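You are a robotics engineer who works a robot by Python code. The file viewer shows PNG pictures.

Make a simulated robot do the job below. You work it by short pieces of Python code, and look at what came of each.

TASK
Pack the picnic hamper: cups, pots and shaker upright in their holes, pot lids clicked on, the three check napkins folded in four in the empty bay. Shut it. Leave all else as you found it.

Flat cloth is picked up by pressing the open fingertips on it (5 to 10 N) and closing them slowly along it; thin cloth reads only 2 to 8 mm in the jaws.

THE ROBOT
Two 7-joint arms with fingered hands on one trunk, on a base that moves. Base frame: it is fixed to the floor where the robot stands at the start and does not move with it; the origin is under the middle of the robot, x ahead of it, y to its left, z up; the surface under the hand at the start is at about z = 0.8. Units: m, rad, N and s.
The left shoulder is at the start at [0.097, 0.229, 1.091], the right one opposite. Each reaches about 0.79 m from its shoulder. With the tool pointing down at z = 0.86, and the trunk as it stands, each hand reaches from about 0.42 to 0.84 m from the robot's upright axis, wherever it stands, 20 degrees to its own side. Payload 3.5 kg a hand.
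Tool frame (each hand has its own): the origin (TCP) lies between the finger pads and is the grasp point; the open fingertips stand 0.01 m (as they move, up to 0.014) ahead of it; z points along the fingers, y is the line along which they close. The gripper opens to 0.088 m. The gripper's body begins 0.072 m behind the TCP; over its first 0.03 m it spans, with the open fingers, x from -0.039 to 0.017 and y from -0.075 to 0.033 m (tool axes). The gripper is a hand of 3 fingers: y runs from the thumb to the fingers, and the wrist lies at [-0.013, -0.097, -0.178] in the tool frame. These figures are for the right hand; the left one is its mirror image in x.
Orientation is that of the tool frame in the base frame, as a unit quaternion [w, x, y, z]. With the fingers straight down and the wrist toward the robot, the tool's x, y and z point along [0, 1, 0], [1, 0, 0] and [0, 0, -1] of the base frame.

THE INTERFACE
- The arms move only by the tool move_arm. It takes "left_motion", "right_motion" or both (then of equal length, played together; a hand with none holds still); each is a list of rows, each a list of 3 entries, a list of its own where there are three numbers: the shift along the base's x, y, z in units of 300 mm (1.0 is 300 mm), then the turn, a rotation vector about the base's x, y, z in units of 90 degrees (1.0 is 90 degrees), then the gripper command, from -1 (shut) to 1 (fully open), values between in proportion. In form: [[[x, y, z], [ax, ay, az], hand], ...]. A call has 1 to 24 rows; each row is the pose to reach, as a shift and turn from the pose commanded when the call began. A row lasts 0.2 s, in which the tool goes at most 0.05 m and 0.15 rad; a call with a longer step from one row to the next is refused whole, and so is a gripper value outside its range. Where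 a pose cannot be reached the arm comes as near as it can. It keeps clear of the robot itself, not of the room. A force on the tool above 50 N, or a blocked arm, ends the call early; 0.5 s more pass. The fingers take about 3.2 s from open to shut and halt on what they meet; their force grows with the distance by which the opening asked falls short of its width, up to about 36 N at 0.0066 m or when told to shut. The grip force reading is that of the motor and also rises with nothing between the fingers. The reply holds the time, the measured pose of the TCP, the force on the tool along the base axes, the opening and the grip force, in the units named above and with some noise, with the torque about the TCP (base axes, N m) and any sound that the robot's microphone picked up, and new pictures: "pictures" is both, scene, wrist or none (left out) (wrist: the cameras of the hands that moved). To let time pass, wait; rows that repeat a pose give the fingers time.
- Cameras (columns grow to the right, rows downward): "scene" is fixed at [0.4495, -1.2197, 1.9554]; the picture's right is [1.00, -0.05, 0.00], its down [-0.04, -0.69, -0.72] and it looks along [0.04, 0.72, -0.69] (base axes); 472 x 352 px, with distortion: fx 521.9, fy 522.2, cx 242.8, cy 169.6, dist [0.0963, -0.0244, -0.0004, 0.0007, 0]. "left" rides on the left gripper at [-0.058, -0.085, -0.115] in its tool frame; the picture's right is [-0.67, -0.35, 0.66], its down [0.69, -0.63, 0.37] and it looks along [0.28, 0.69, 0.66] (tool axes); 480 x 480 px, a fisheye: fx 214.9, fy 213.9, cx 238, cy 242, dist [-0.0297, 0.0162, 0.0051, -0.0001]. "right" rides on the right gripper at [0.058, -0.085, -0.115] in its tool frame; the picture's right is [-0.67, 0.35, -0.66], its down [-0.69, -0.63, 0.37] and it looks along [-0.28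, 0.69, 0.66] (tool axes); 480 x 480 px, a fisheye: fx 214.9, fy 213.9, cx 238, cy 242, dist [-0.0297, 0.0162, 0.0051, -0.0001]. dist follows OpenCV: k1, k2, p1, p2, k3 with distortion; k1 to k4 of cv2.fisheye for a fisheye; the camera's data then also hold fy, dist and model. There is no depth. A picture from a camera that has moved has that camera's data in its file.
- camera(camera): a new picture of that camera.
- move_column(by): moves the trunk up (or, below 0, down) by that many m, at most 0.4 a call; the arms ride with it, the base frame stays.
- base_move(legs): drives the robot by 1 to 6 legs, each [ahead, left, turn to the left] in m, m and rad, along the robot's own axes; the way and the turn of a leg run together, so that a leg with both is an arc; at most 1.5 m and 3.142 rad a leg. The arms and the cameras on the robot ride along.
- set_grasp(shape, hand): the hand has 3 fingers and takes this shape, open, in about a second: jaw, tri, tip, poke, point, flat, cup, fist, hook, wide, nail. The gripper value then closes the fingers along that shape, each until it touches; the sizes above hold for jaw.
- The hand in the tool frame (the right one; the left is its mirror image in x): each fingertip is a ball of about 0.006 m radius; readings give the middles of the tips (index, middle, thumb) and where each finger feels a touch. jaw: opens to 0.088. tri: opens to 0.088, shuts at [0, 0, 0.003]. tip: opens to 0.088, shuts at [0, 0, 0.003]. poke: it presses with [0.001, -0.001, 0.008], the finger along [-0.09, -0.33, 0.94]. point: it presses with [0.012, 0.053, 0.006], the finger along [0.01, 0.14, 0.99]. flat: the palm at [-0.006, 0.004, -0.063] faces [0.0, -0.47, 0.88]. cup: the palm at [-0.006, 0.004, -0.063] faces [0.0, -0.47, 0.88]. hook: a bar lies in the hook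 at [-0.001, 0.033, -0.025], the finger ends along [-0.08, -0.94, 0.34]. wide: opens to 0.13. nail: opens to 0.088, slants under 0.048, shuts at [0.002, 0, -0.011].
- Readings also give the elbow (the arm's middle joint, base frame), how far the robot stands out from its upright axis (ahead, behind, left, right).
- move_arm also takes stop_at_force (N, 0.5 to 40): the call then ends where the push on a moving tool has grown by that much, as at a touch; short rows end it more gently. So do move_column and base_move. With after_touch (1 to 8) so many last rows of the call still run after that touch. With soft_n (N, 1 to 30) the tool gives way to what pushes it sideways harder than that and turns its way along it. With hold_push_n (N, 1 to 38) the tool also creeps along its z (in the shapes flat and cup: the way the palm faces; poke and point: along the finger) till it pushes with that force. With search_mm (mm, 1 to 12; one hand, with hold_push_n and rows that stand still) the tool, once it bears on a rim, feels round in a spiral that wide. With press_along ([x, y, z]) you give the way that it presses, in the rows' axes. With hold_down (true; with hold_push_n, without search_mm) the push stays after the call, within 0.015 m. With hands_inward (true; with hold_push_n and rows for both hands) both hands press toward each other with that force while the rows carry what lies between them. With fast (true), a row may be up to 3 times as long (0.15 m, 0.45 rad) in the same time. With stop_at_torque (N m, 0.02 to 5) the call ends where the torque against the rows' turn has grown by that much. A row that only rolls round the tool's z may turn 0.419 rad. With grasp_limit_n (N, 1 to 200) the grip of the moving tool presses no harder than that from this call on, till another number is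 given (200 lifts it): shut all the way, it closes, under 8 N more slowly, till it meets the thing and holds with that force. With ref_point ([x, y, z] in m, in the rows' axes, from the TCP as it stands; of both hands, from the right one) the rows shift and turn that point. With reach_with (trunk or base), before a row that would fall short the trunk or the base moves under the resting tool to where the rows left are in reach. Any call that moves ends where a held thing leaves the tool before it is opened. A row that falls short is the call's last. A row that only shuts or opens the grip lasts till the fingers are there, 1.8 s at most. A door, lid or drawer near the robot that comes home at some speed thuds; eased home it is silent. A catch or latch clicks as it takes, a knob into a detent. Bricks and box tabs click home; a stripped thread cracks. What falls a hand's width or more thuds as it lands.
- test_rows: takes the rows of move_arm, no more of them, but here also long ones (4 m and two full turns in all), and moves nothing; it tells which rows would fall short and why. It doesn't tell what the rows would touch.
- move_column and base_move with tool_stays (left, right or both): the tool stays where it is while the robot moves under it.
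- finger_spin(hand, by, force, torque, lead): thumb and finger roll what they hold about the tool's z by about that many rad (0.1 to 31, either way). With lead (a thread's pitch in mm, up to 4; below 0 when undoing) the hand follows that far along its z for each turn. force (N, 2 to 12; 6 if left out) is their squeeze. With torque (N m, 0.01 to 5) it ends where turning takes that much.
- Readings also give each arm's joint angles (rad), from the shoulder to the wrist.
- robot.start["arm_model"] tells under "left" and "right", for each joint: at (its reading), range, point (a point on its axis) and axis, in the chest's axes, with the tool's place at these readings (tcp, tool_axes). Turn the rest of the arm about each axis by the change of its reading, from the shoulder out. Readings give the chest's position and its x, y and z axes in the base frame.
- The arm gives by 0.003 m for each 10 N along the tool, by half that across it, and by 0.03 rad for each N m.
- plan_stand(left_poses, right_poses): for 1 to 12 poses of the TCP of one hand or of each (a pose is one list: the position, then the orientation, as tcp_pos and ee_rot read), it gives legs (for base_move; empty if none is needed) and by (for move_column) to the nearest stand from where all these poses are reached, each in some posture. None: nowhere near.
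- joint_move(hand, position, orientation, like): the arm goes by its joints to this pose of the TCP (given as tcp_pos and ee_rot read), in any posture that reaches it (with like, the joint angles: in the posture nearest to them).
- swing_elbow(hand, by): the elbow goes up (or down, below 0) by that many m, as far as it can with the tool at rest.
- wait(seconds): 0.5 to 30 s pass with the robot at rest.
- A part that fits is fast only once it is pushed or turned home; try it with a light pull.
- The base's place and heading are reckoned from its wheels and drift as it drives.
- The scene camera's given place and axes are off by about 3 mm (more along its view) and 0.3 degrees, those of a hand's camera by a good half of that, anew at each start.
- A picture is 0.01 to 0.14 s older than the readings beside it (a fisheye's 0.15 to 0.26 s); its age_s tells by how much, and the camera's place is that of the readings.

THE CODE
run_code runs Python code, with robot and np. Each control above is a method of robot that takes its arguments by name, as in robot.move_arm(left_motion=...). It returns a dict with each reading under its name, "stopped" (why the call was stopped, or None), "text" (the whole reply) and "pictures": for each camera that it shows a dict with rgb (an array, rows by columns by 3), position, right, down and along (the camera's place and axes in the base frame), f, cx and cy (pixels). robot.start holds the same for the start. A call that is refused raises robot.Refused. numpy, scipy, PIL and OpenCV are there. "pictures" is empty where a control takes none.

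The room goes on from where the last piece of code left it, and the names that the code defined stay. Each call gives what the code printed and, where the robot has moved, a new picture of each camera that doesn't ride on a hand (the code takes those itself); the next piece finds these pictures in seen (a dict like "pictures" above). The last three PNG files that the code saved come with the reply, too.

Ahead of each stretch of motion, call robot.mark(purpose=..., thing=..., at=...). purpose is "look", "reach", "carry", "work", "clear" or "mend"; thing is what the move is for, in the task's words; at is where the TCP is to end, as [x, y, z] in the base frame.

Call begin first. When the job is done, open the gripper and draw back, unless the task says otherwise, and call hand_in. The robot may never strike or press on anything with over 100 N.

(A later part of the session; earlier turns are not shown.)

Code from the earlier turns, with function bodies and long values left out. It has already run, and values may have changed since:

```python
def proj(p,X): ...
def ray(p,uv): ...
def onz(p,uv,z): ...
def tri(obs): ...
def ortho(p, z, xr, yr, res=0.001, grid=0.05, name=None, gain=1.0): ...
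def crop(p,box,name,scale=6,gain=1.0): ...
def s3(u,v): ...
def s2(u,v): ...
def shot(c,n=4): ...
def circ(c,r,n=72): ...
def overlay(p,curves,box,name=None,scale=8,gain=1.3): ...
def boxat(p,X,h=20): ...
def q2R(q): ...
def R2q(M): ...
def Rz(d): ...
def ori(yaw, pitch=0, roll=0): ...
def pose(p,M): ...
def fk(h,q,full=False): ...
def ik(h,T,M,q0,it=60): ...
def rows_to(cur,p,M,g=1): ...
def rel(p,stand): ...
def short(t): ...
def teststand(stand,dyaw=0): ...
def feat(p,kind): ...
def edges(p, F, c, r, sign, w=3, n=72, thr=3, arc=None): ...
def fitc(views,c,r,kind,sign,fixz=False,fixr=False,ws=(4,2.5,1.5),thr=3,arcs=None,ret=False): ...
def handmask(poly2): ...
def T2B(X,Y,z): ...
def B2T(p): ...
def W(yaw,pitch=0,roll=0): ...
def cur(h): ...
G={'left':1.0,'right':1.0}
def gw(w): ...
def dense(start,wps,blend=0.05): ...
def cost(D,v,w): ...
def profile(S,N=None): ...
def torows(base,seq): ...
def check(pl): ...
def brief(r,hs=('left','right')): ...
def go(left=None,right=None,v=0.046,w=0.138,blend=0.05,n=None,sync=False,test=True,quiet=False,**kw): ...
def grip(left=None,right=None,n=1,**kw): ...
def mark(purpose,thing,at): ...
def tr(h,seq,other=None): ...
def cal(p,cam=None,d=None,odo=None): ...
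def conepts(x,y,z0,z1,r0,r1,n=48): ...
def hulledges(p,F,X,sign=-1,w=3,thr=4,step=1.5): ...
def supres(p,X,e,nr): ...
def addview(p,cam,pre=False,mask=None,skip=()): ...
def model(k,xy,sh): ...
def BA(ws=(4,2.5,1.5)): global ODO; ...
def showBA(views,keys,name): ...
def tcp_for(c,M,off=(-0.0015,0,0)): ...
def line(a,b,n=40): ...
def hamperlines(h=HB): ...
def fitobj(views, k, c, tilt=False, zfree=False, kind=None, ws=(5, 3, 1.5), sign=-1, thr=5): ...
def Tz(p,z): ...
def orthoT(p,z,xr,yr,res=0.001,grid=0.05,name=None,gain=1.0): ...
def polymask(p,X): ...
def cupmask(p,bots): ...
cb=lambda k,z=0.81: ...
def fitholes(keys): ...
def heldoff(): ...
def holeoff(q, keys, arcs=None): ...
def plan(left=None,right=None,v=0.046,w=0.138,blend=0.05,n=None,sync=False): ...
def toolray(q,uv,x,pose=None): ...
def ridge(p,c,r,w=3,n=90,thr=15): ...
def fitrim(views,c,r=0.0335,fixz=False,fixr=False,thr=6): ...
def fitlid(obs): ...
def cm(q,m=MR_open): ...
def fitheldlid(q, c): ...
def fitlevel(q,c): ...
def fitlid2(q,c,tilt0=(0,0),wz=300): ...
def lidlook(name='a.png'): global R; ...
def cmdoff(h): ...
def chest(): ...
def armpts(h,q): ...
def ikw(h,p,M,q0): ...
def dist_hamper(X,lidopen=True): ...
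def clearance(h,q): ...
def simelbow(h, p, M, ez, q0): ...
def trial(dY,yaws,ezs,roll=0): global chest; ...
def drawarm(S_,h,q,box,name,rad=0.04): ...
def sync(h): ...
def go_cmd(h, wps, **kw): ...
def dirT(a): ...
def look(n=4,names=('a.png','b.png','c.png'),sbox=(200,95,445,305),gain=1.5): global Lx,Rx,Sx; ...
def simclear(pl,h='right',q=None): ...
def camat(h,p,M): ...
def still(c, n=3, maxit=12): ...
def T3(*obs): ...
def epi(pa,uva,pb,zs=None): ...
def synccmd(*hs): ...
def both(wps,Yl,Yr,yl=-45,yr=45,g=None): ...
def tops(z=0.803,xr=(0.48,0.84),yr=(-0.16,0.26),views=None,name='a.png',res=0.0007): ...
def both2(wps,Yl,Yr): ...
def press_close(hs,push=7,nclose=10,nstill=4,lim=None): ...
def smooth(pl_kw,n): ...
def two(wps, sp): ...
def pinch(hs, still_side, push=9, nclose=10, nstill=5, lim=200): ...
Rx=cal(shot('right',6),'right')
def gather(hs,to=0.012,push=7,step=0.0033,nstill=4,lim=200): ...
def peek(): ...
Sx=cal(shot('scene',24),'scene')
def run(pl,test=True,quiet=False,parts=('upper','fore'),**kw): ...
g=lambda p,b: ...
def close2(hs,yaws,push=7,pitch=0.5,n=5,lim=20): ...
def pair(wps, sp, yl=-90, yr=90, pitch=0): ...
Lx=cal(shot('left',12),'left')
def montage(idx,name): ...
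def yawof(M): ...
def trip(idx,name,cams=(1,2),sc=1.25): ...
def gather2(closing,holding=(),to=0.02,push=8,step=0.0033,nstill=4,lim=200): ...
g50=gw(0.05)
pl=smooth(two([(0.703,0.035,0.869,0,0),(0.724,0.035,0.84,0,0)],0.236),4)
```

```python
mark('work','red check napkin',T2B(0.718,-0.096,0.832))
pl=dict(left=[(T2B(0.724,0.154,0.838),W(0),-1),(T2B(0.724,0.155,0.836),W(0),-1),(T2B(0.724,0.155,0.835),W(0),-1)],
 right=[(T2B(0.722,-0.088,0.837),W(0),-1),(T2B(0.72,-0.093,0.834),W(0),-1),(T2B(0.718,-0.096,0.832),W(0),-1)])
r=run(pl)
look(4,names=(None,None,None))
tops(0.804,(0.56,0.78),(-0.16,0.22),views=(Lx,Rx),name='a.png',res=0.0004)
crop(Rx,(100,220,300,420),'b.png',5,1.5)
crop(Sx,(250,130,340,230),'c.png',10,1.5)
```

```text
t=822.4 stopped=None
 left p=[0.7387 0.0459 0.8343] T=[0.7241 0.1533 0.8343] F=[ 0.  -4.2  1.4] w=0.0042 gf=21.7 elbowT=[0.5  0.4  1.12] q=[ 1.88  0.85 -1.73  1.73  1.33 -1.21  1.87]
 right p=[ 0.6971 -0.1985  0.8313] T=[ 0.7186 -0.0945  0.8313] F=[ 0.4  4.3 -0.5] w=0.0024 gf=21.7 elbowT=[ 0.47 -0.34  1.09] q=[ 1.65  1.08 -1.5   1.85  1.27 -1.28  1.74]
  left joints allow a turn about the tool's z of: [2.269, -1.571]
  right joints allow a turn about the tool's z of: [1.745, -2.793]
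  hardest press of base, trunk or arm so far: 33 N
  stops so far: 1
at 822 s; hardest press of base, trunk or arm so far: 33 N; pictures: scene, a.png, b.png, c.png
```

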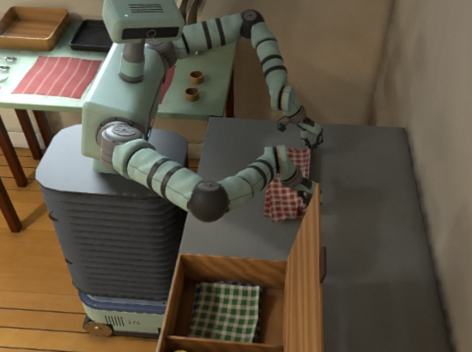

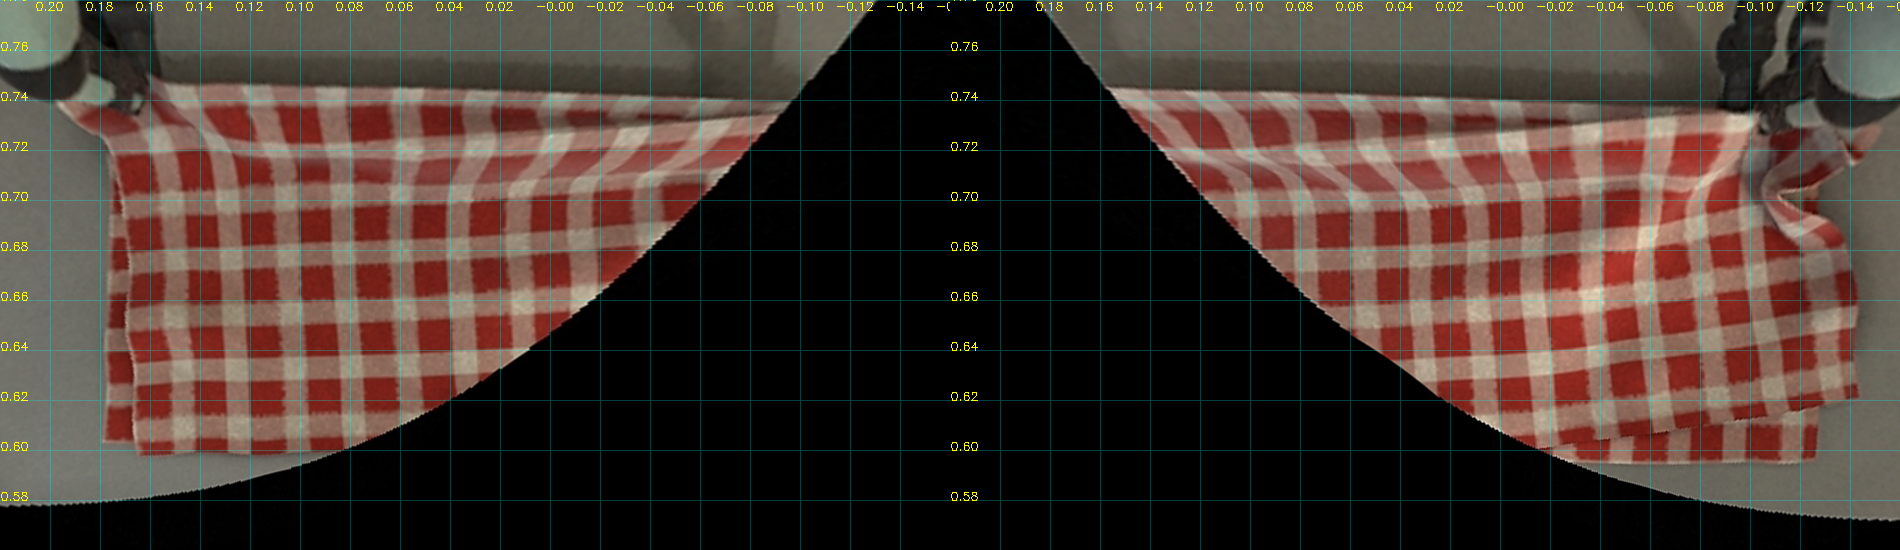

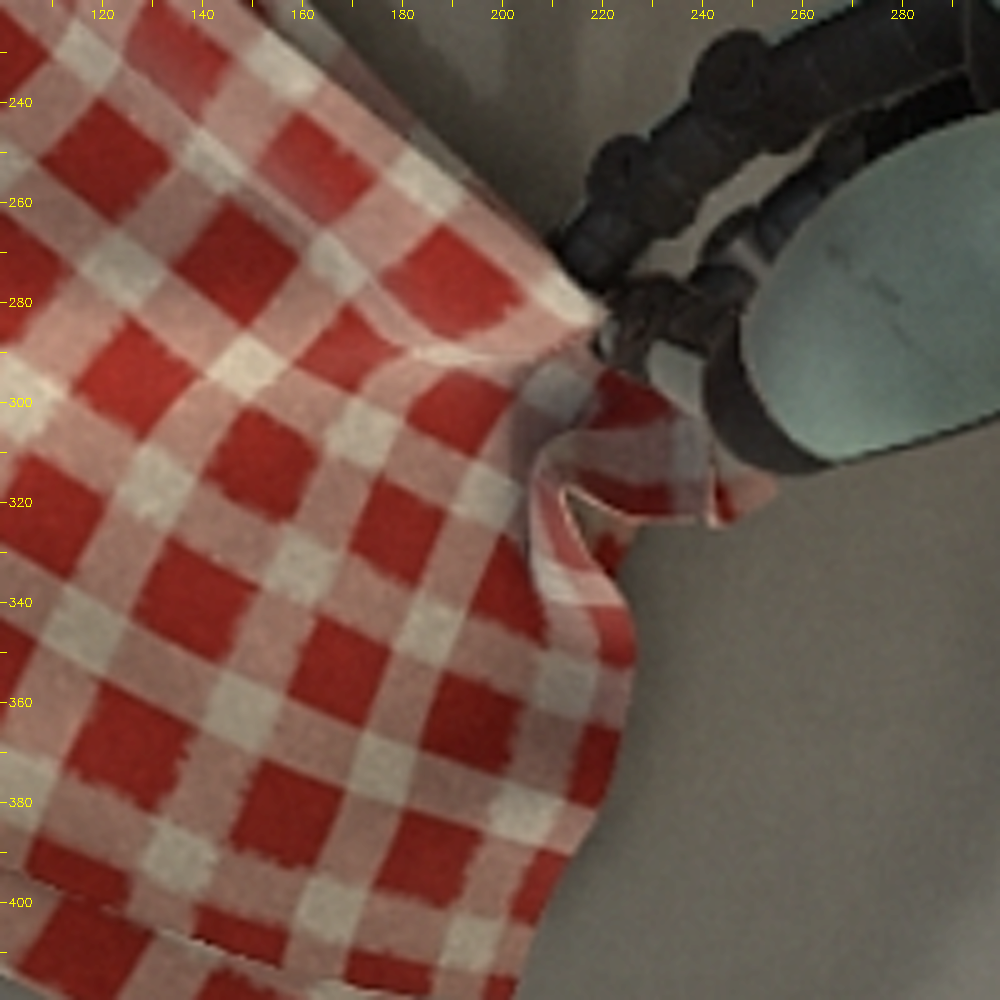

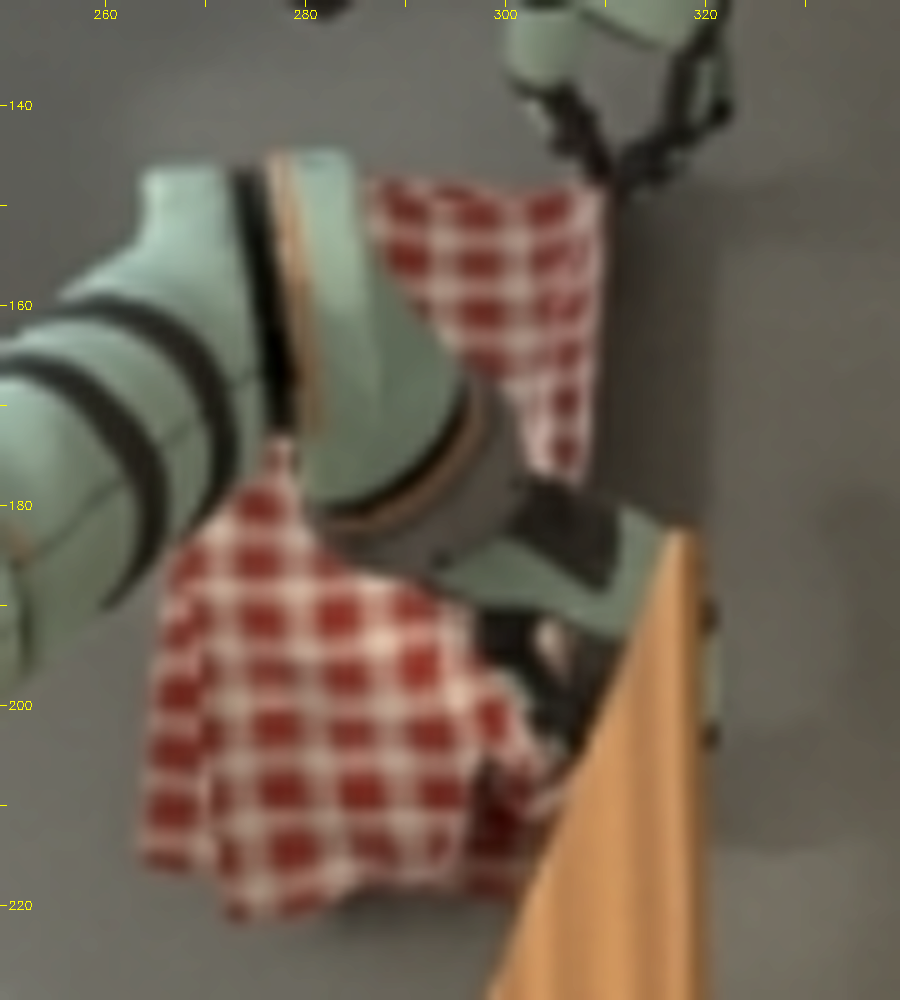

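```python
mark('clear','red check napkin',T2B(0.70,0.16,0.90))
gs=[gw(0.011),gw(0.02),gw(0.029),gw(0.038),gw(0.046),g50,g50]
Ls=[(0.726,0.153,0.835,0),(0.728,0.153,0.836,0),(0.729,0.153,0.839,0),(0.729,0.153,0.848,0),(0.725,0.153,0.866,-3),(0.715,0.153,0.886,-9),(0.70,0.153,0.90,-16)]
Rs=[(0.72,-0.092,0.832,0),(0.722,-0.092,0.833,0),(0.723,-0.092,0.837,0),(0.724,-0.092,0.847,0),(0.724,-0.092,0.866,3),(0.723,-0.092,0.886,9),(0.722,-0.092,0.90,16)]
pl=dict(left=[(T2B(*p[:3]),W(p[3]),g) for p,g in zip(Ls,gs)],right=[(T2B(*p[:3]),W(p[3]),g) for p,g in zip(Rs,gs)])
r=run(pl,grasp_limit_n=200)
look(4,names=(None,None,None))
tops(0.804,(0.56,0.79),(-0.17,0.21),views=(Lx,Rx),name='a.png',res=0.0004)
crop(Rx,(100,220,300,420),'b.png',5,1.5)
crop(Sx,(250,130,340,230),'c.png',10,1.5)
```

```text
t=824.3 stopped=None
 left p=[0.7148 0.0507 0.9006] T=[0.6997 0.1546 0.9006] F=[0.8 0.1 0. ] w=0.0486 gf=0.1 elbowT=[0.47 0.44 1.16] q=[ 1.98  1.01 -1.67  1.86  1.47 -1.1   1.5 ]
 right p=[ 0.7009 -0.1974  0.901 ] T=[ 0.7222 -0.0929  0.901 ] F=[-0.9 -1.  -0.8] w=0.0483 gf=0.1 elbowT=[ 0.46 -0.36  1.12] q=[ 1.76  1.18 -1.44  1.84  1.5  -1.16  1.28]
  left joints allow a turn about the tool's z of: [2.094, -1.745]
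  right joints allow a turn about the tool's z of: [1.92, -2.094]
  hardest press of base, trunk or arm so far: 33 N
  stops so far: 1
at 824 s; hardest press of base, trunk or arm so far: 33 N; pictures: scene, a.png, b.png, c.png
```

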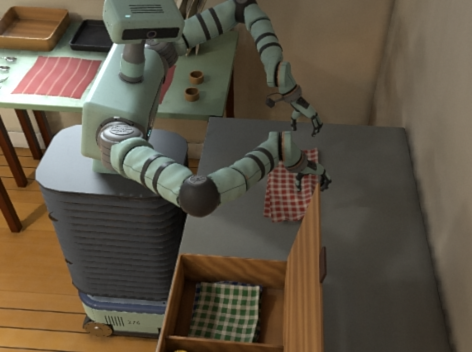

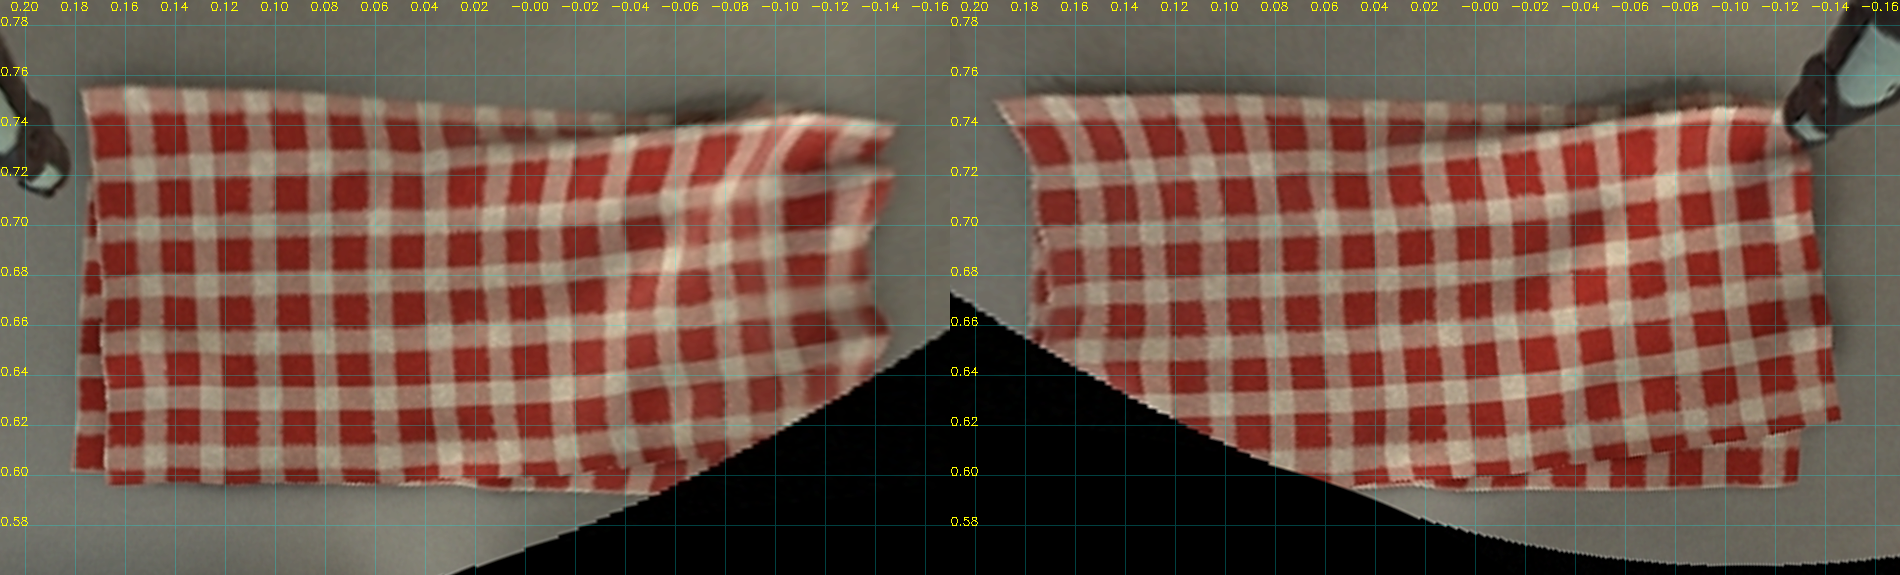

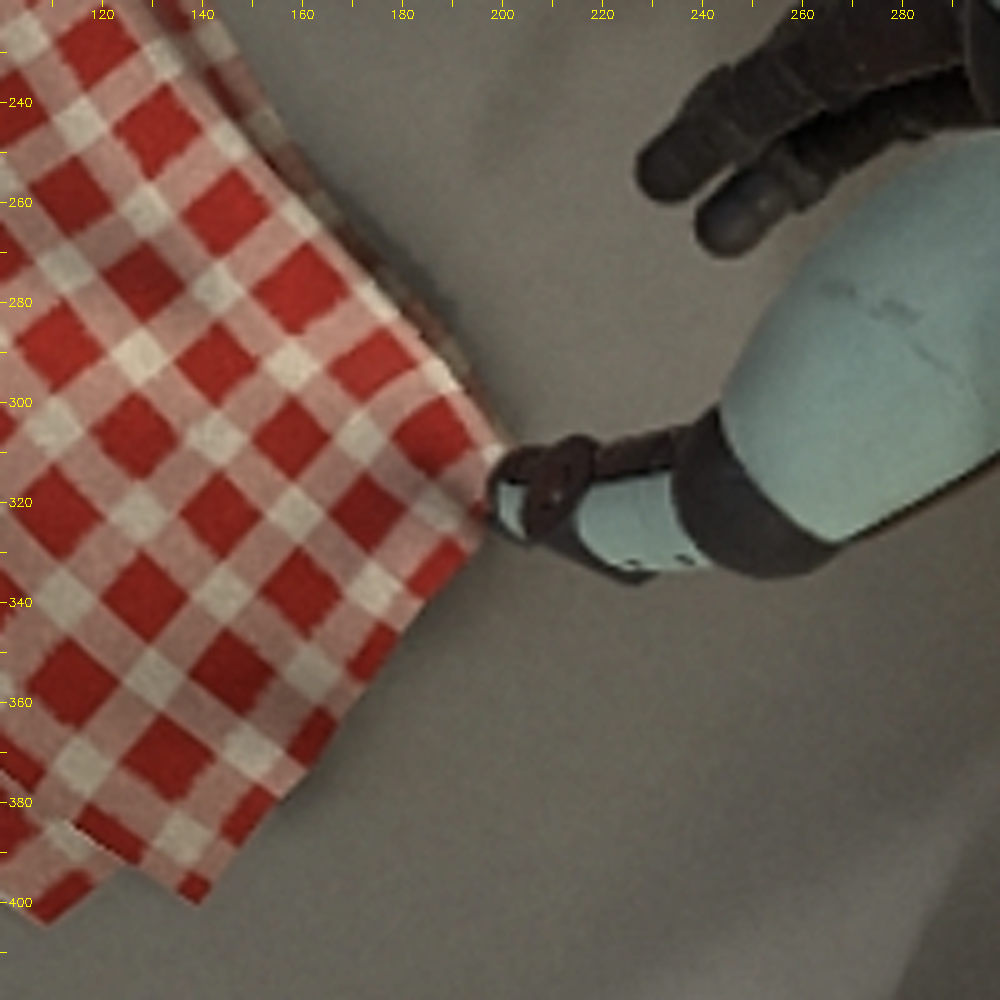

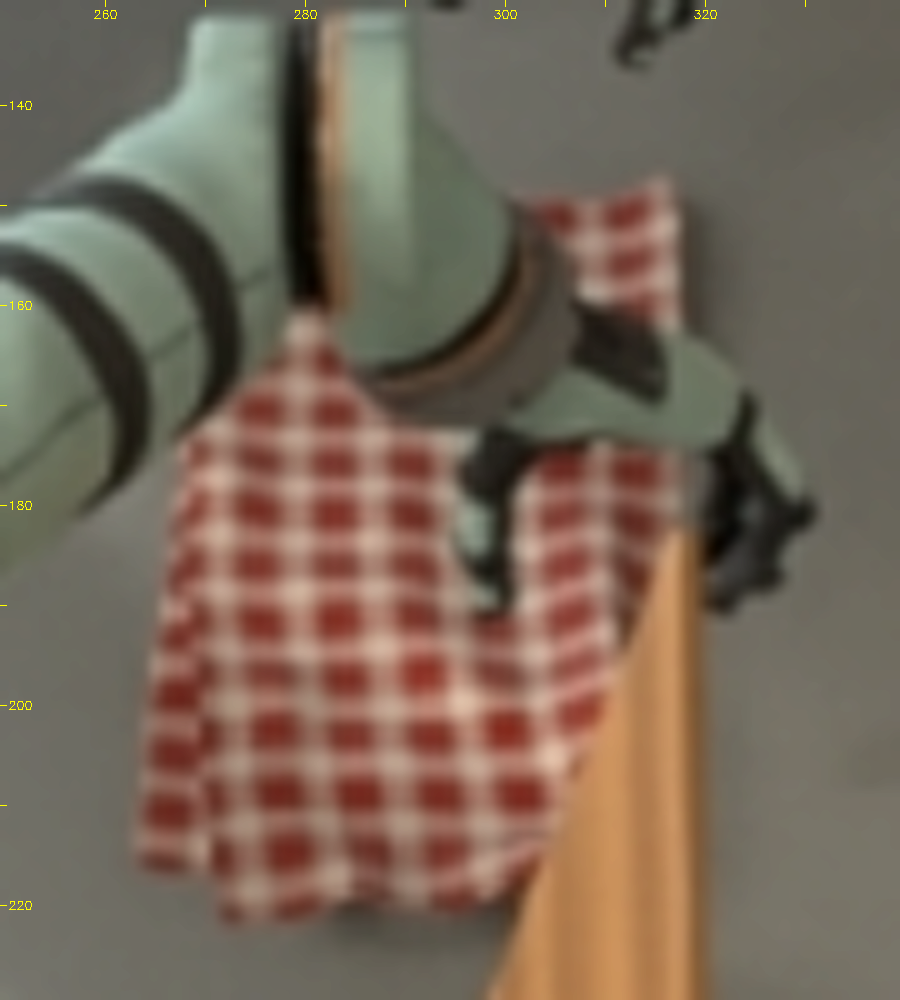

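```python
YM=0.0195; XL=0.627; SP=0.095
mark('reach','red check napkin',T2B(XL,YM-0.003,0.85))
pl=smooth(dict(left=[(T2B(0.655,0.11,0.905),W(-48),g50),(T2B(XL,0.05,0.89),W(-80,0.6),g50),(T2B(XL,YM-0.003,0.85),W(-90,1.3),g50)],
 right=[(T2B(XL+SP,-0.06,0.905),W(48),g50),(T2B(XL+SP,-0.01,0.89),W(80,0.9),g50),(T2B(XL+SP,YM+0.003,0.85),W(90,1.9),g50)]),10)
print(len(pl['left']))
r=run(pl)
look(4,names=(None,None,None))
tops(0.805,(0.56,0.79),(-0.17,0.21),views=(Lx,Rx),name='a.png',res=0.0004)
```

```text
17
t=828.2 stopped=None
 left p=[ 0.6233 -0.0755  0.8496] T=[0.6276 0.0164 0.8496] F=[ 0.2 -0.3  0.6] w=0.0497 gf=0.2 elbowT=[0.51 0.37 1.07] q=[ 1.7   0.7  -1.38  1.58  2.1  -0.96 -0.22]
 right p=[ 0.7175 -0.0836  0.8495] T=[0.722  0.0221 0.8495] F=[-0.2 -1.2 -0.4] w=0.0500 gf=0.1 elbowT=[ 0.51 -0.27  1.03] q=[ 1.53  0.74 -1.13  1.23  2.29 -1.29 -0.52]
  left joints allow a turn about the tool's z of: [1.396, -2.443]
  right joints allow a turn about the tool's z of: [1.396, -0.698]
  hardest press of base, trunk or arm so far: 33 N
  stops so far: 1
at 828 s; hardest press of base, trunk or arm so far: 33 N; pictures: scene, a.png
```

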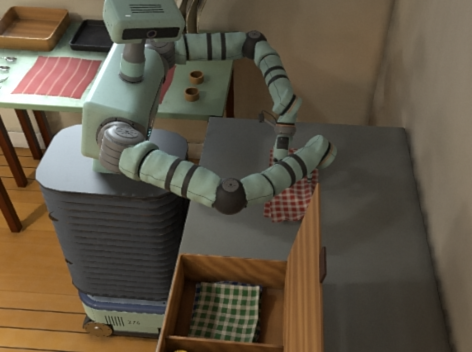

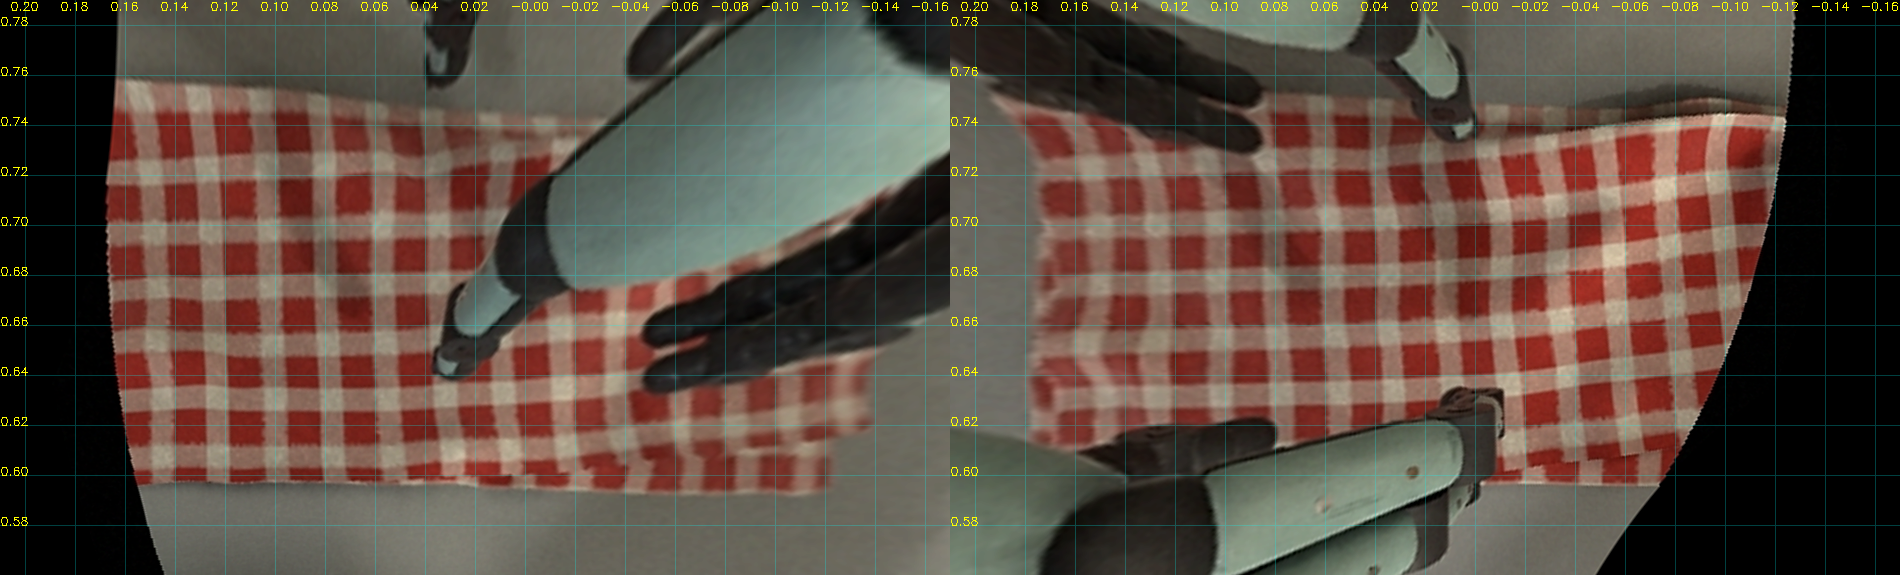

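```python
mark('reach','red check napkin',T2B(XL,YM-0.003,0.815))
pl=dict(left=[(T2B(XL,YM-0.003,z),W(-90,1.3),g50) for z in (0.832,0.82,0.815)],right=[(T2B(XL+SP,YM+0.003,z),W(90,1.9),g50) for z in (0.832,0.82,0.815)])
r=run(pl)
mark('work','red check napkin',T2B(XL,YM-0.003,0.81))
r=gather(('left','right'),to=0.02,push=8)
synccmd('left','right')
look(4)
```

```text
t=829.3 stopped=None
 left p=[ 0.6226 -0.0754  0.8156] T=[0.6269 0.0164 0.8156] F=[ 0.4 -0.7  1.4] w=0.0497 gf=0.1 elbowT=[0.51 0.37 1.05] q=[ 1.64  0.66 -1.4   1.56  2.04 -0.92 -0.25]
 right p=[ 0.7175 -0.0833  0.815 ] T=[0.722  0.0224 0.815 ] F=[-0.6 -0.3  0.5] w=0.0500 gf=0.0 elbowT=[ 0.51 -0.26  1.01] q=[ 1.49  0.71 -1.15  1.2   2.28 -1.24 -0.6 ]
  left joints allow a turn about the tool's z of: [1.396, -0.349]
  right joints allow a turn about the tool's z of: [1.396, -0.698]
  hardest press of base, trunk or arm so far: 33 N
  stops so far: 1
t=831.2 stopped=stopped in row 6 (right hand): the held thing left the tool; the commanded pose is now the measured one
 left p=[ 0.6219 -0.0752  0.8099] T=[0.6262 0.0165 0.8099] F=[ 0.2 -0.3  1.5] w=0.0255 gf=7.2 elbowT=[0.51 0.37 1.04] q=[ 1.62  0.66 -1.4   1.55  2.03 -0.92 -0.26]
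 right p=[ 0.7171 -0.0815  0.8116] T=[0.7213 0.0241 0.8116] F=[-1.3  0.9  7.2] w=0.0430 gf=0.1 elbowT=[ 0.51 -0.26  1.01] q=[ 1.48  0.7  -1.15  1.19  2.27 -1.23 -0.61]
  left_mean force: [0.78, -0.18, 3.43]
  right_mean force: [-0.44, -0.76, 4.92]
  left joints allow a turn about the tool's z of: [1.396, -0.349]
  right joints allow a turn about the tool's z of: [1.396, -0.698]
  hardest press of base, trunk or arm so far: 33 N
  stops so far: 1
  stopped in row 6 (right hand): the held thing left the tool; the commanded pose is now the measured one
left [[-0.0053, 0.0161, 0.0019], [0.009, 0.0176, 0.0018], [-0.0007, -0.0127, 0.0004]]
right [[0.0046, 0.0307, 0.0042], [-0.0094, 0.0295, 0.0038], [0.0, -0.0292, 0.0035]]
at 832 s; hardest press of base, trunk or arm so far: 33 N; pictures: scene, a.png, b.png, c.png
```

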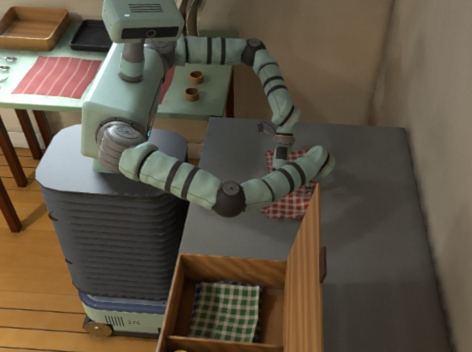

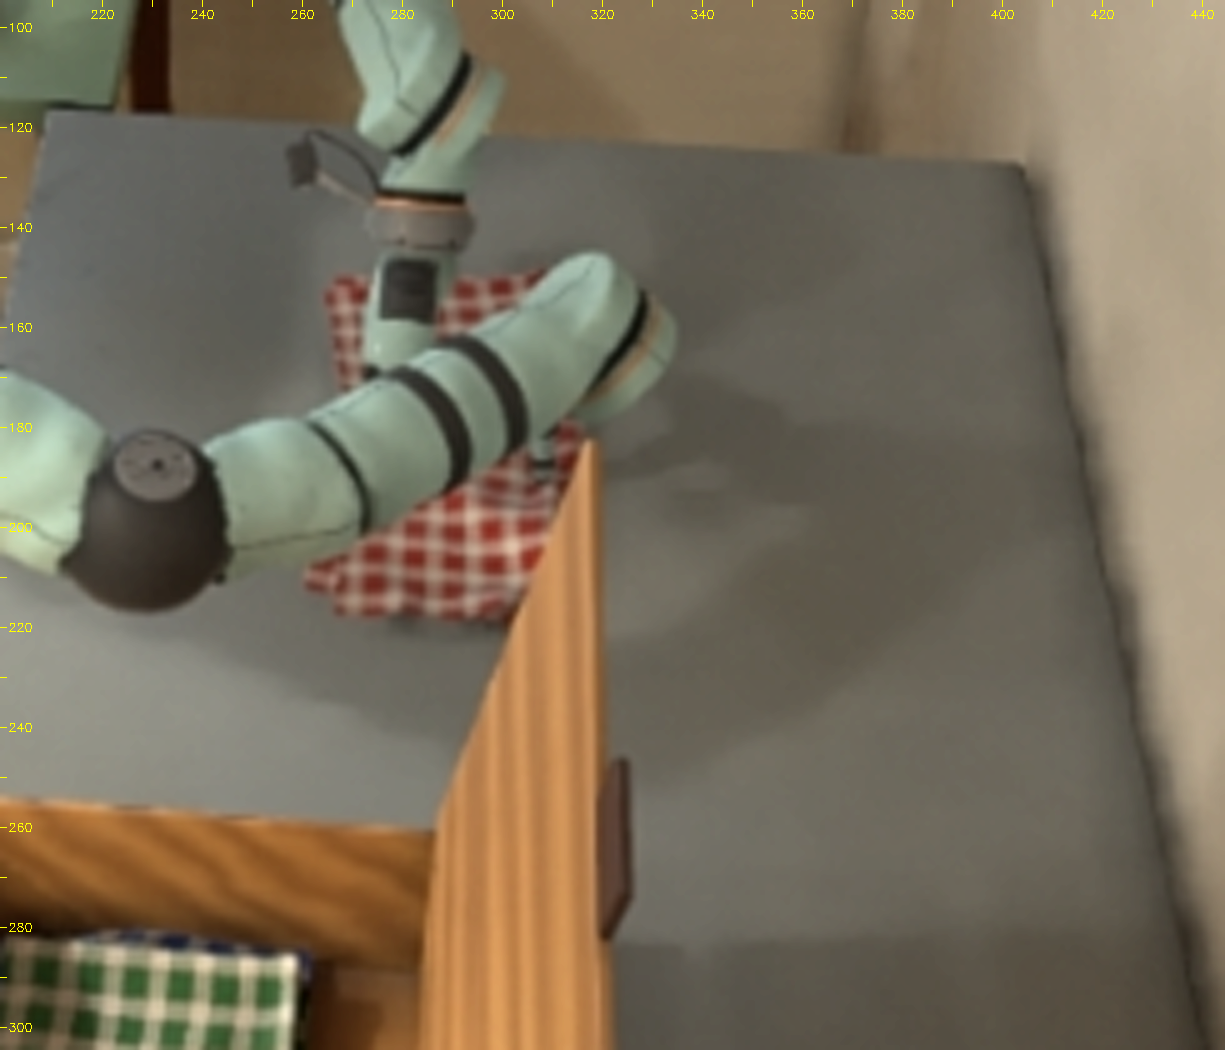

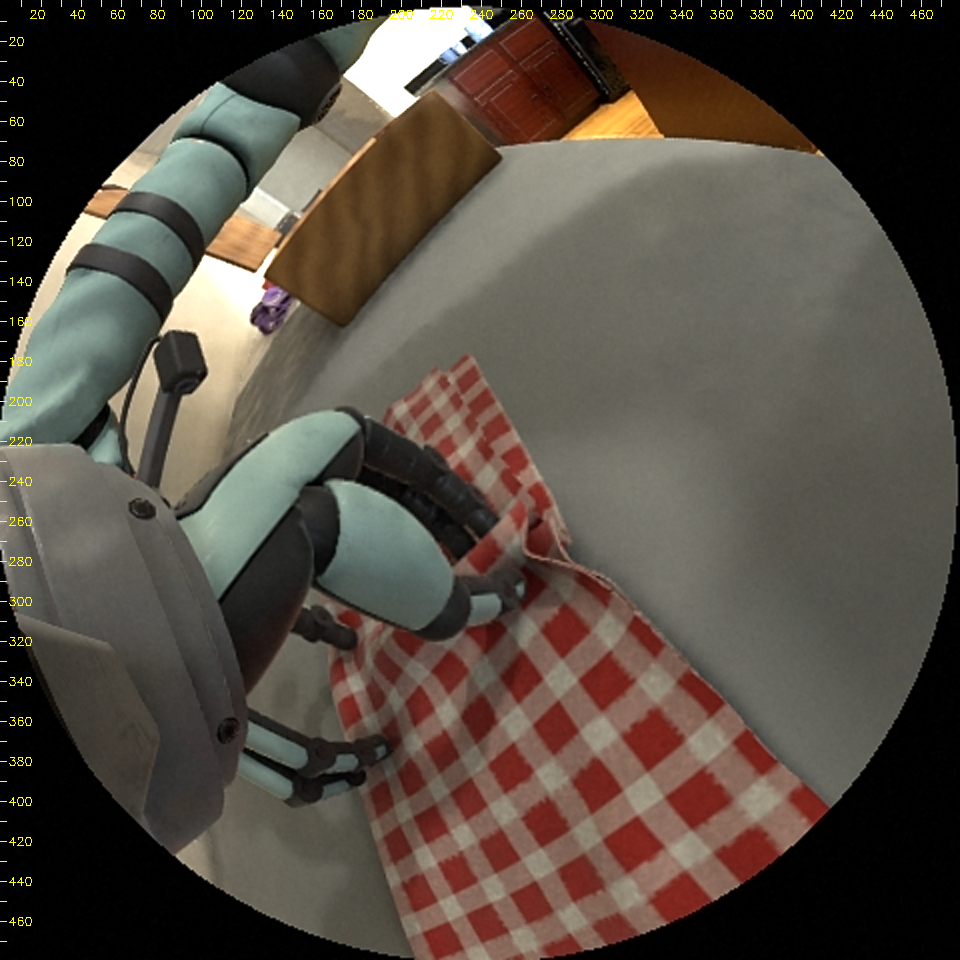

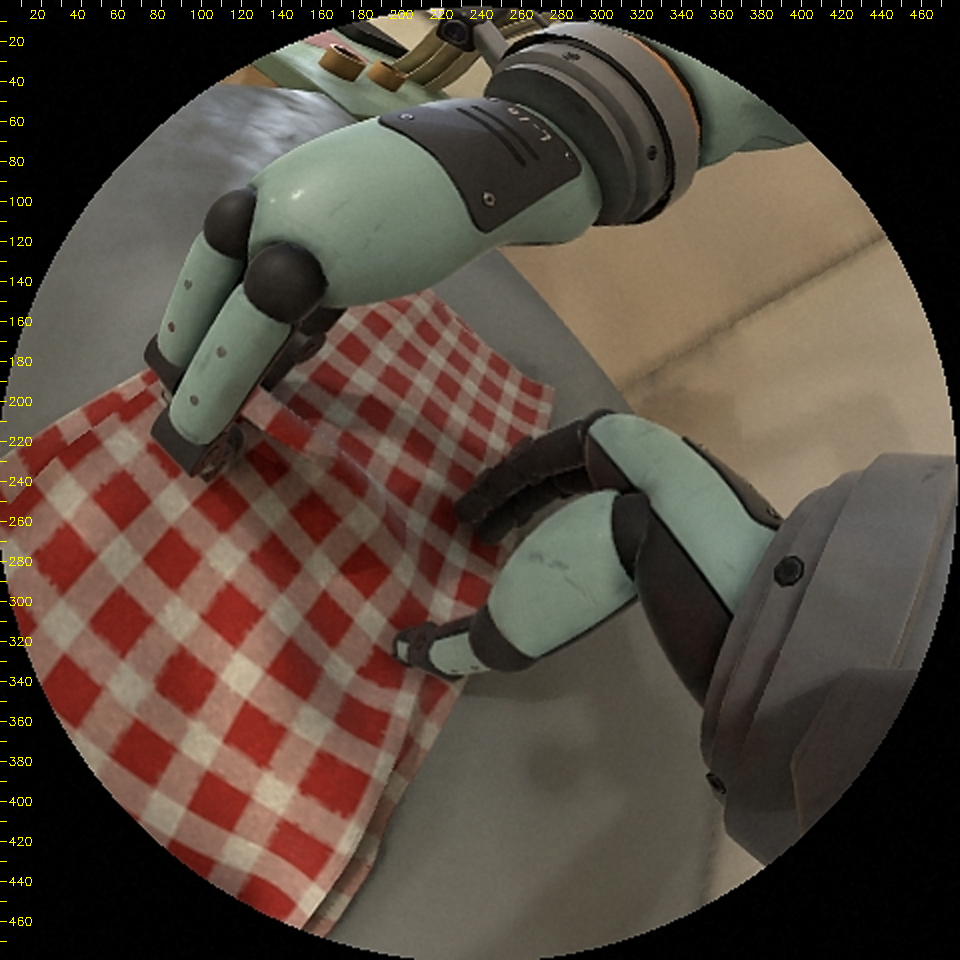

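```python
print(G, gw(0.02), gw(0.046))
G['right']=gw(0.046); G['left']=gw(0.021)
r=gather2(('right',),('left',),to=0.02,push=8,nstill=2)
synccmd('left','right')
look(4,names=(None,None,None))
crop(Lx,(120,170,360,410),'a.png',4,1.5)
crop(Rx,(60,150,300,390),'b.png',4,1.5)
```

```text
{'left': -0.5454545454545454, 'right': -0.5454545454545454} -0.5454545454545454 0.045454545454545414
t=833.3 stopped=stopped in row 4 (right hand): the held thing left the tool; the commanded pose is now the measured one
 right p=[ 0.7174 -0.0811  0.8115] T=[0.7216 0.0246 0.8115] F=[-0.2  1.4  6.2] w=0.0399 gf=0.0 elbowT=[ 0.51 -0.26  1.01] q=[ 1.48  0.7  -1.15  1.18  2.27 -1.24 -0.61]
 left p=[ 0.6212 -0.0752  0.8114] T=[0.6255 0.0164 0.8114] F=[ 0.9 -0.6  3.5] w=0.0224 gf=0.0 elbowT=[0.51 0.37 1.04] q=[ 1.63  0.66 -1.4   1.55  2.03 -0.92 -0.25]
  left_mean force: [0.21, 0.06, 8.14]
  right_mean force: [-0.91, -1.62, 5.94]
  left joints allow a turn about the tool's z of: [1.396, -2.443]
  right joints allow a turn about the tool's z of: [1.396, -0.698]
  hardest press of base, trunk or arm so far: 33 N
  stops so far: 1
  stopped in row 4 (right hand): the held thing left the tool; the commanded pose is now the measured one
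right [[0.0048, 0.0284, 0.004], [-0.0094, 0.0269, 0.0038], [-0.0001, -0.031, 0.0035]]
at 834 s; hardest press of base, trunk or arm so far: 33 N; pictures: scene, a.png, b.png
```

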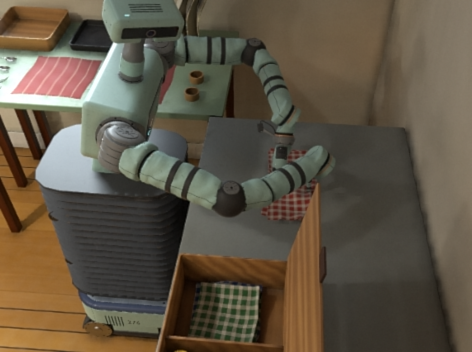

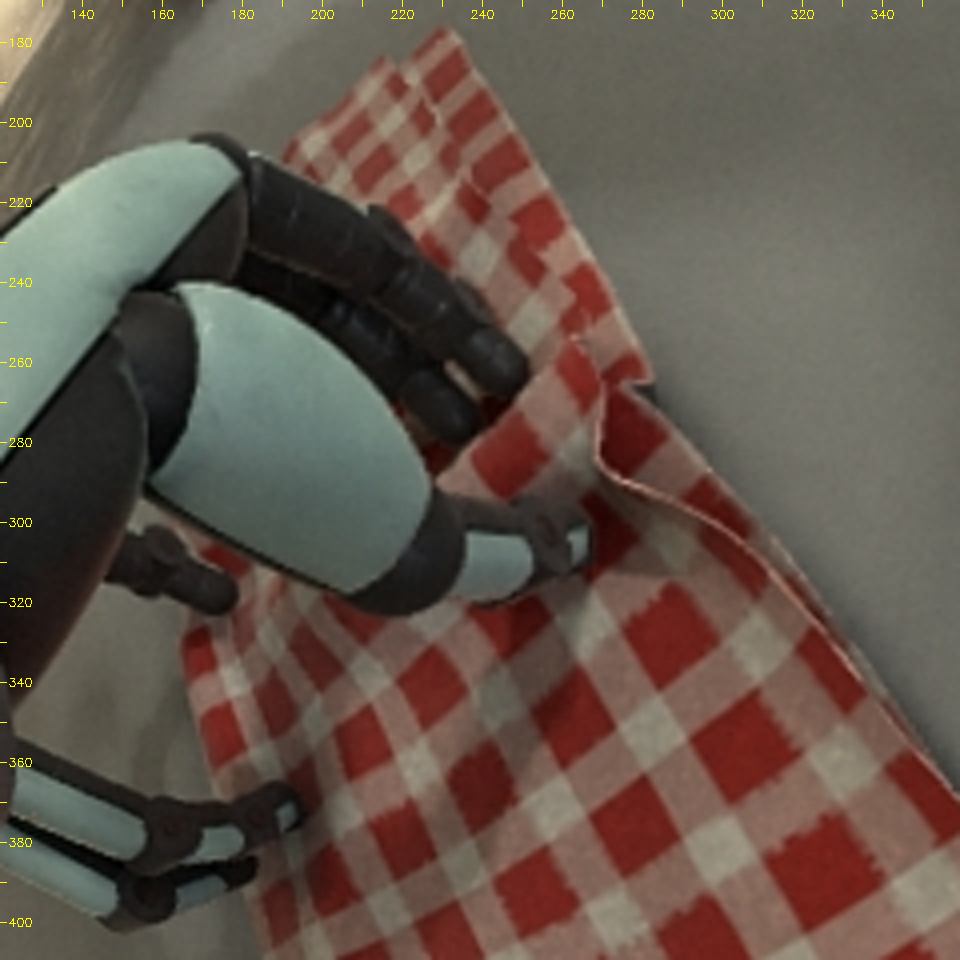

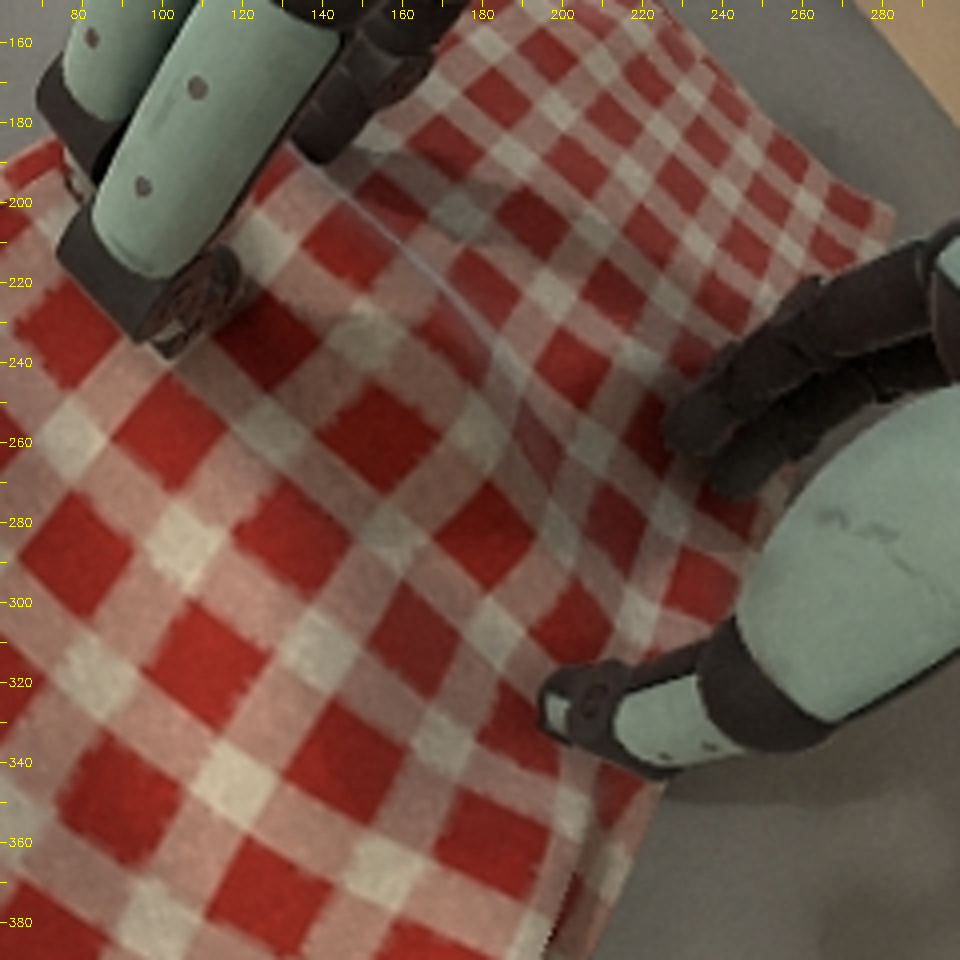

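```python
print(r['text'])
crop(Lx,(130,280,230,420),'a.png',8,1.8)
crop(Rx,(170,220,280,370),'b.png',7,1.8)
```

```text
time: 833.3
left_tcp_pos: [0.6212, -0.0752, 0.8114]
left_ee_rot: [0.008, 0.997, -0.072, -0.002]
left_wrist_force: [0.9, -0.6, 3.5]
left_mean force: [0.21, 0.06, 8.14]
left_torque: [0.23, 0.04, 0.08]
left_width: 0.0224
left_grip_force: 0.0
left_shape: jaw
left_fingertips: [[-0.0063, 0.0169, 0.0033], [0.0088, 0.0172, 0.0039], [0.0009, -0.0202, 0.0033]]
left_joint angles: [1.627, 0.658, -1.4, 1.55, 2.033, -0.92, -0.248]
left_elbow: [0.56, 0.291, 1.042]
right_tcp_pos: [0.7174, -0.0811, 0.8115]
right_ee_rot: [0.001, 0.072, 0.997, 0.017]
right_wrist_force: [-0.2, 1.4, 6.2]
right_mean force: [-0.91, -1.62, 5.94]
right_torque: [-0.04, -0.07, -0.09]
right_width: 0.0399
right_grip_force: 0.0
right_shape: jaw
right_fingertips: [[0.0048, 0.0284, 0.004], [-0.0094, 0.0269, 0.0038], [-0.0001, -0.031, 0.0035]]
right_joint angles: [1.484, 0.7, -1.154, 1.183, 2.271, -1.237, -0.607]
right_elbow: [0.466, -0.333, 1.012]
left joints allow a turn about the tool's z of: [1.396, -2.443]
right joints allow a turn about the tool's z of: [1.396, -0.698]
trunk travel left (down, up): [-0.148, 0.306]
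robot x, y, heading: [0.1233, 0.044, -0.134]
stands out: [0.67, 0.25, 0.37, 0.4]
chest position: [0.1715, 0.0372, 1.0652]
chest axes: [[0.9605, -0.1271, -0.2477], [0.1311, 0.9914, -0.0004], [0.2456, -0.0321, 0.9688]]
hardest press of base, trunk or arm so far: 33 N
stops so far: 1
stopped in row 4 (right hand): the held thing left the tool; the commanded pose is now the measured one
at 834 s; hardest press of base, trunk or arm so far: 33 N; pictures: a.png, b.png
```

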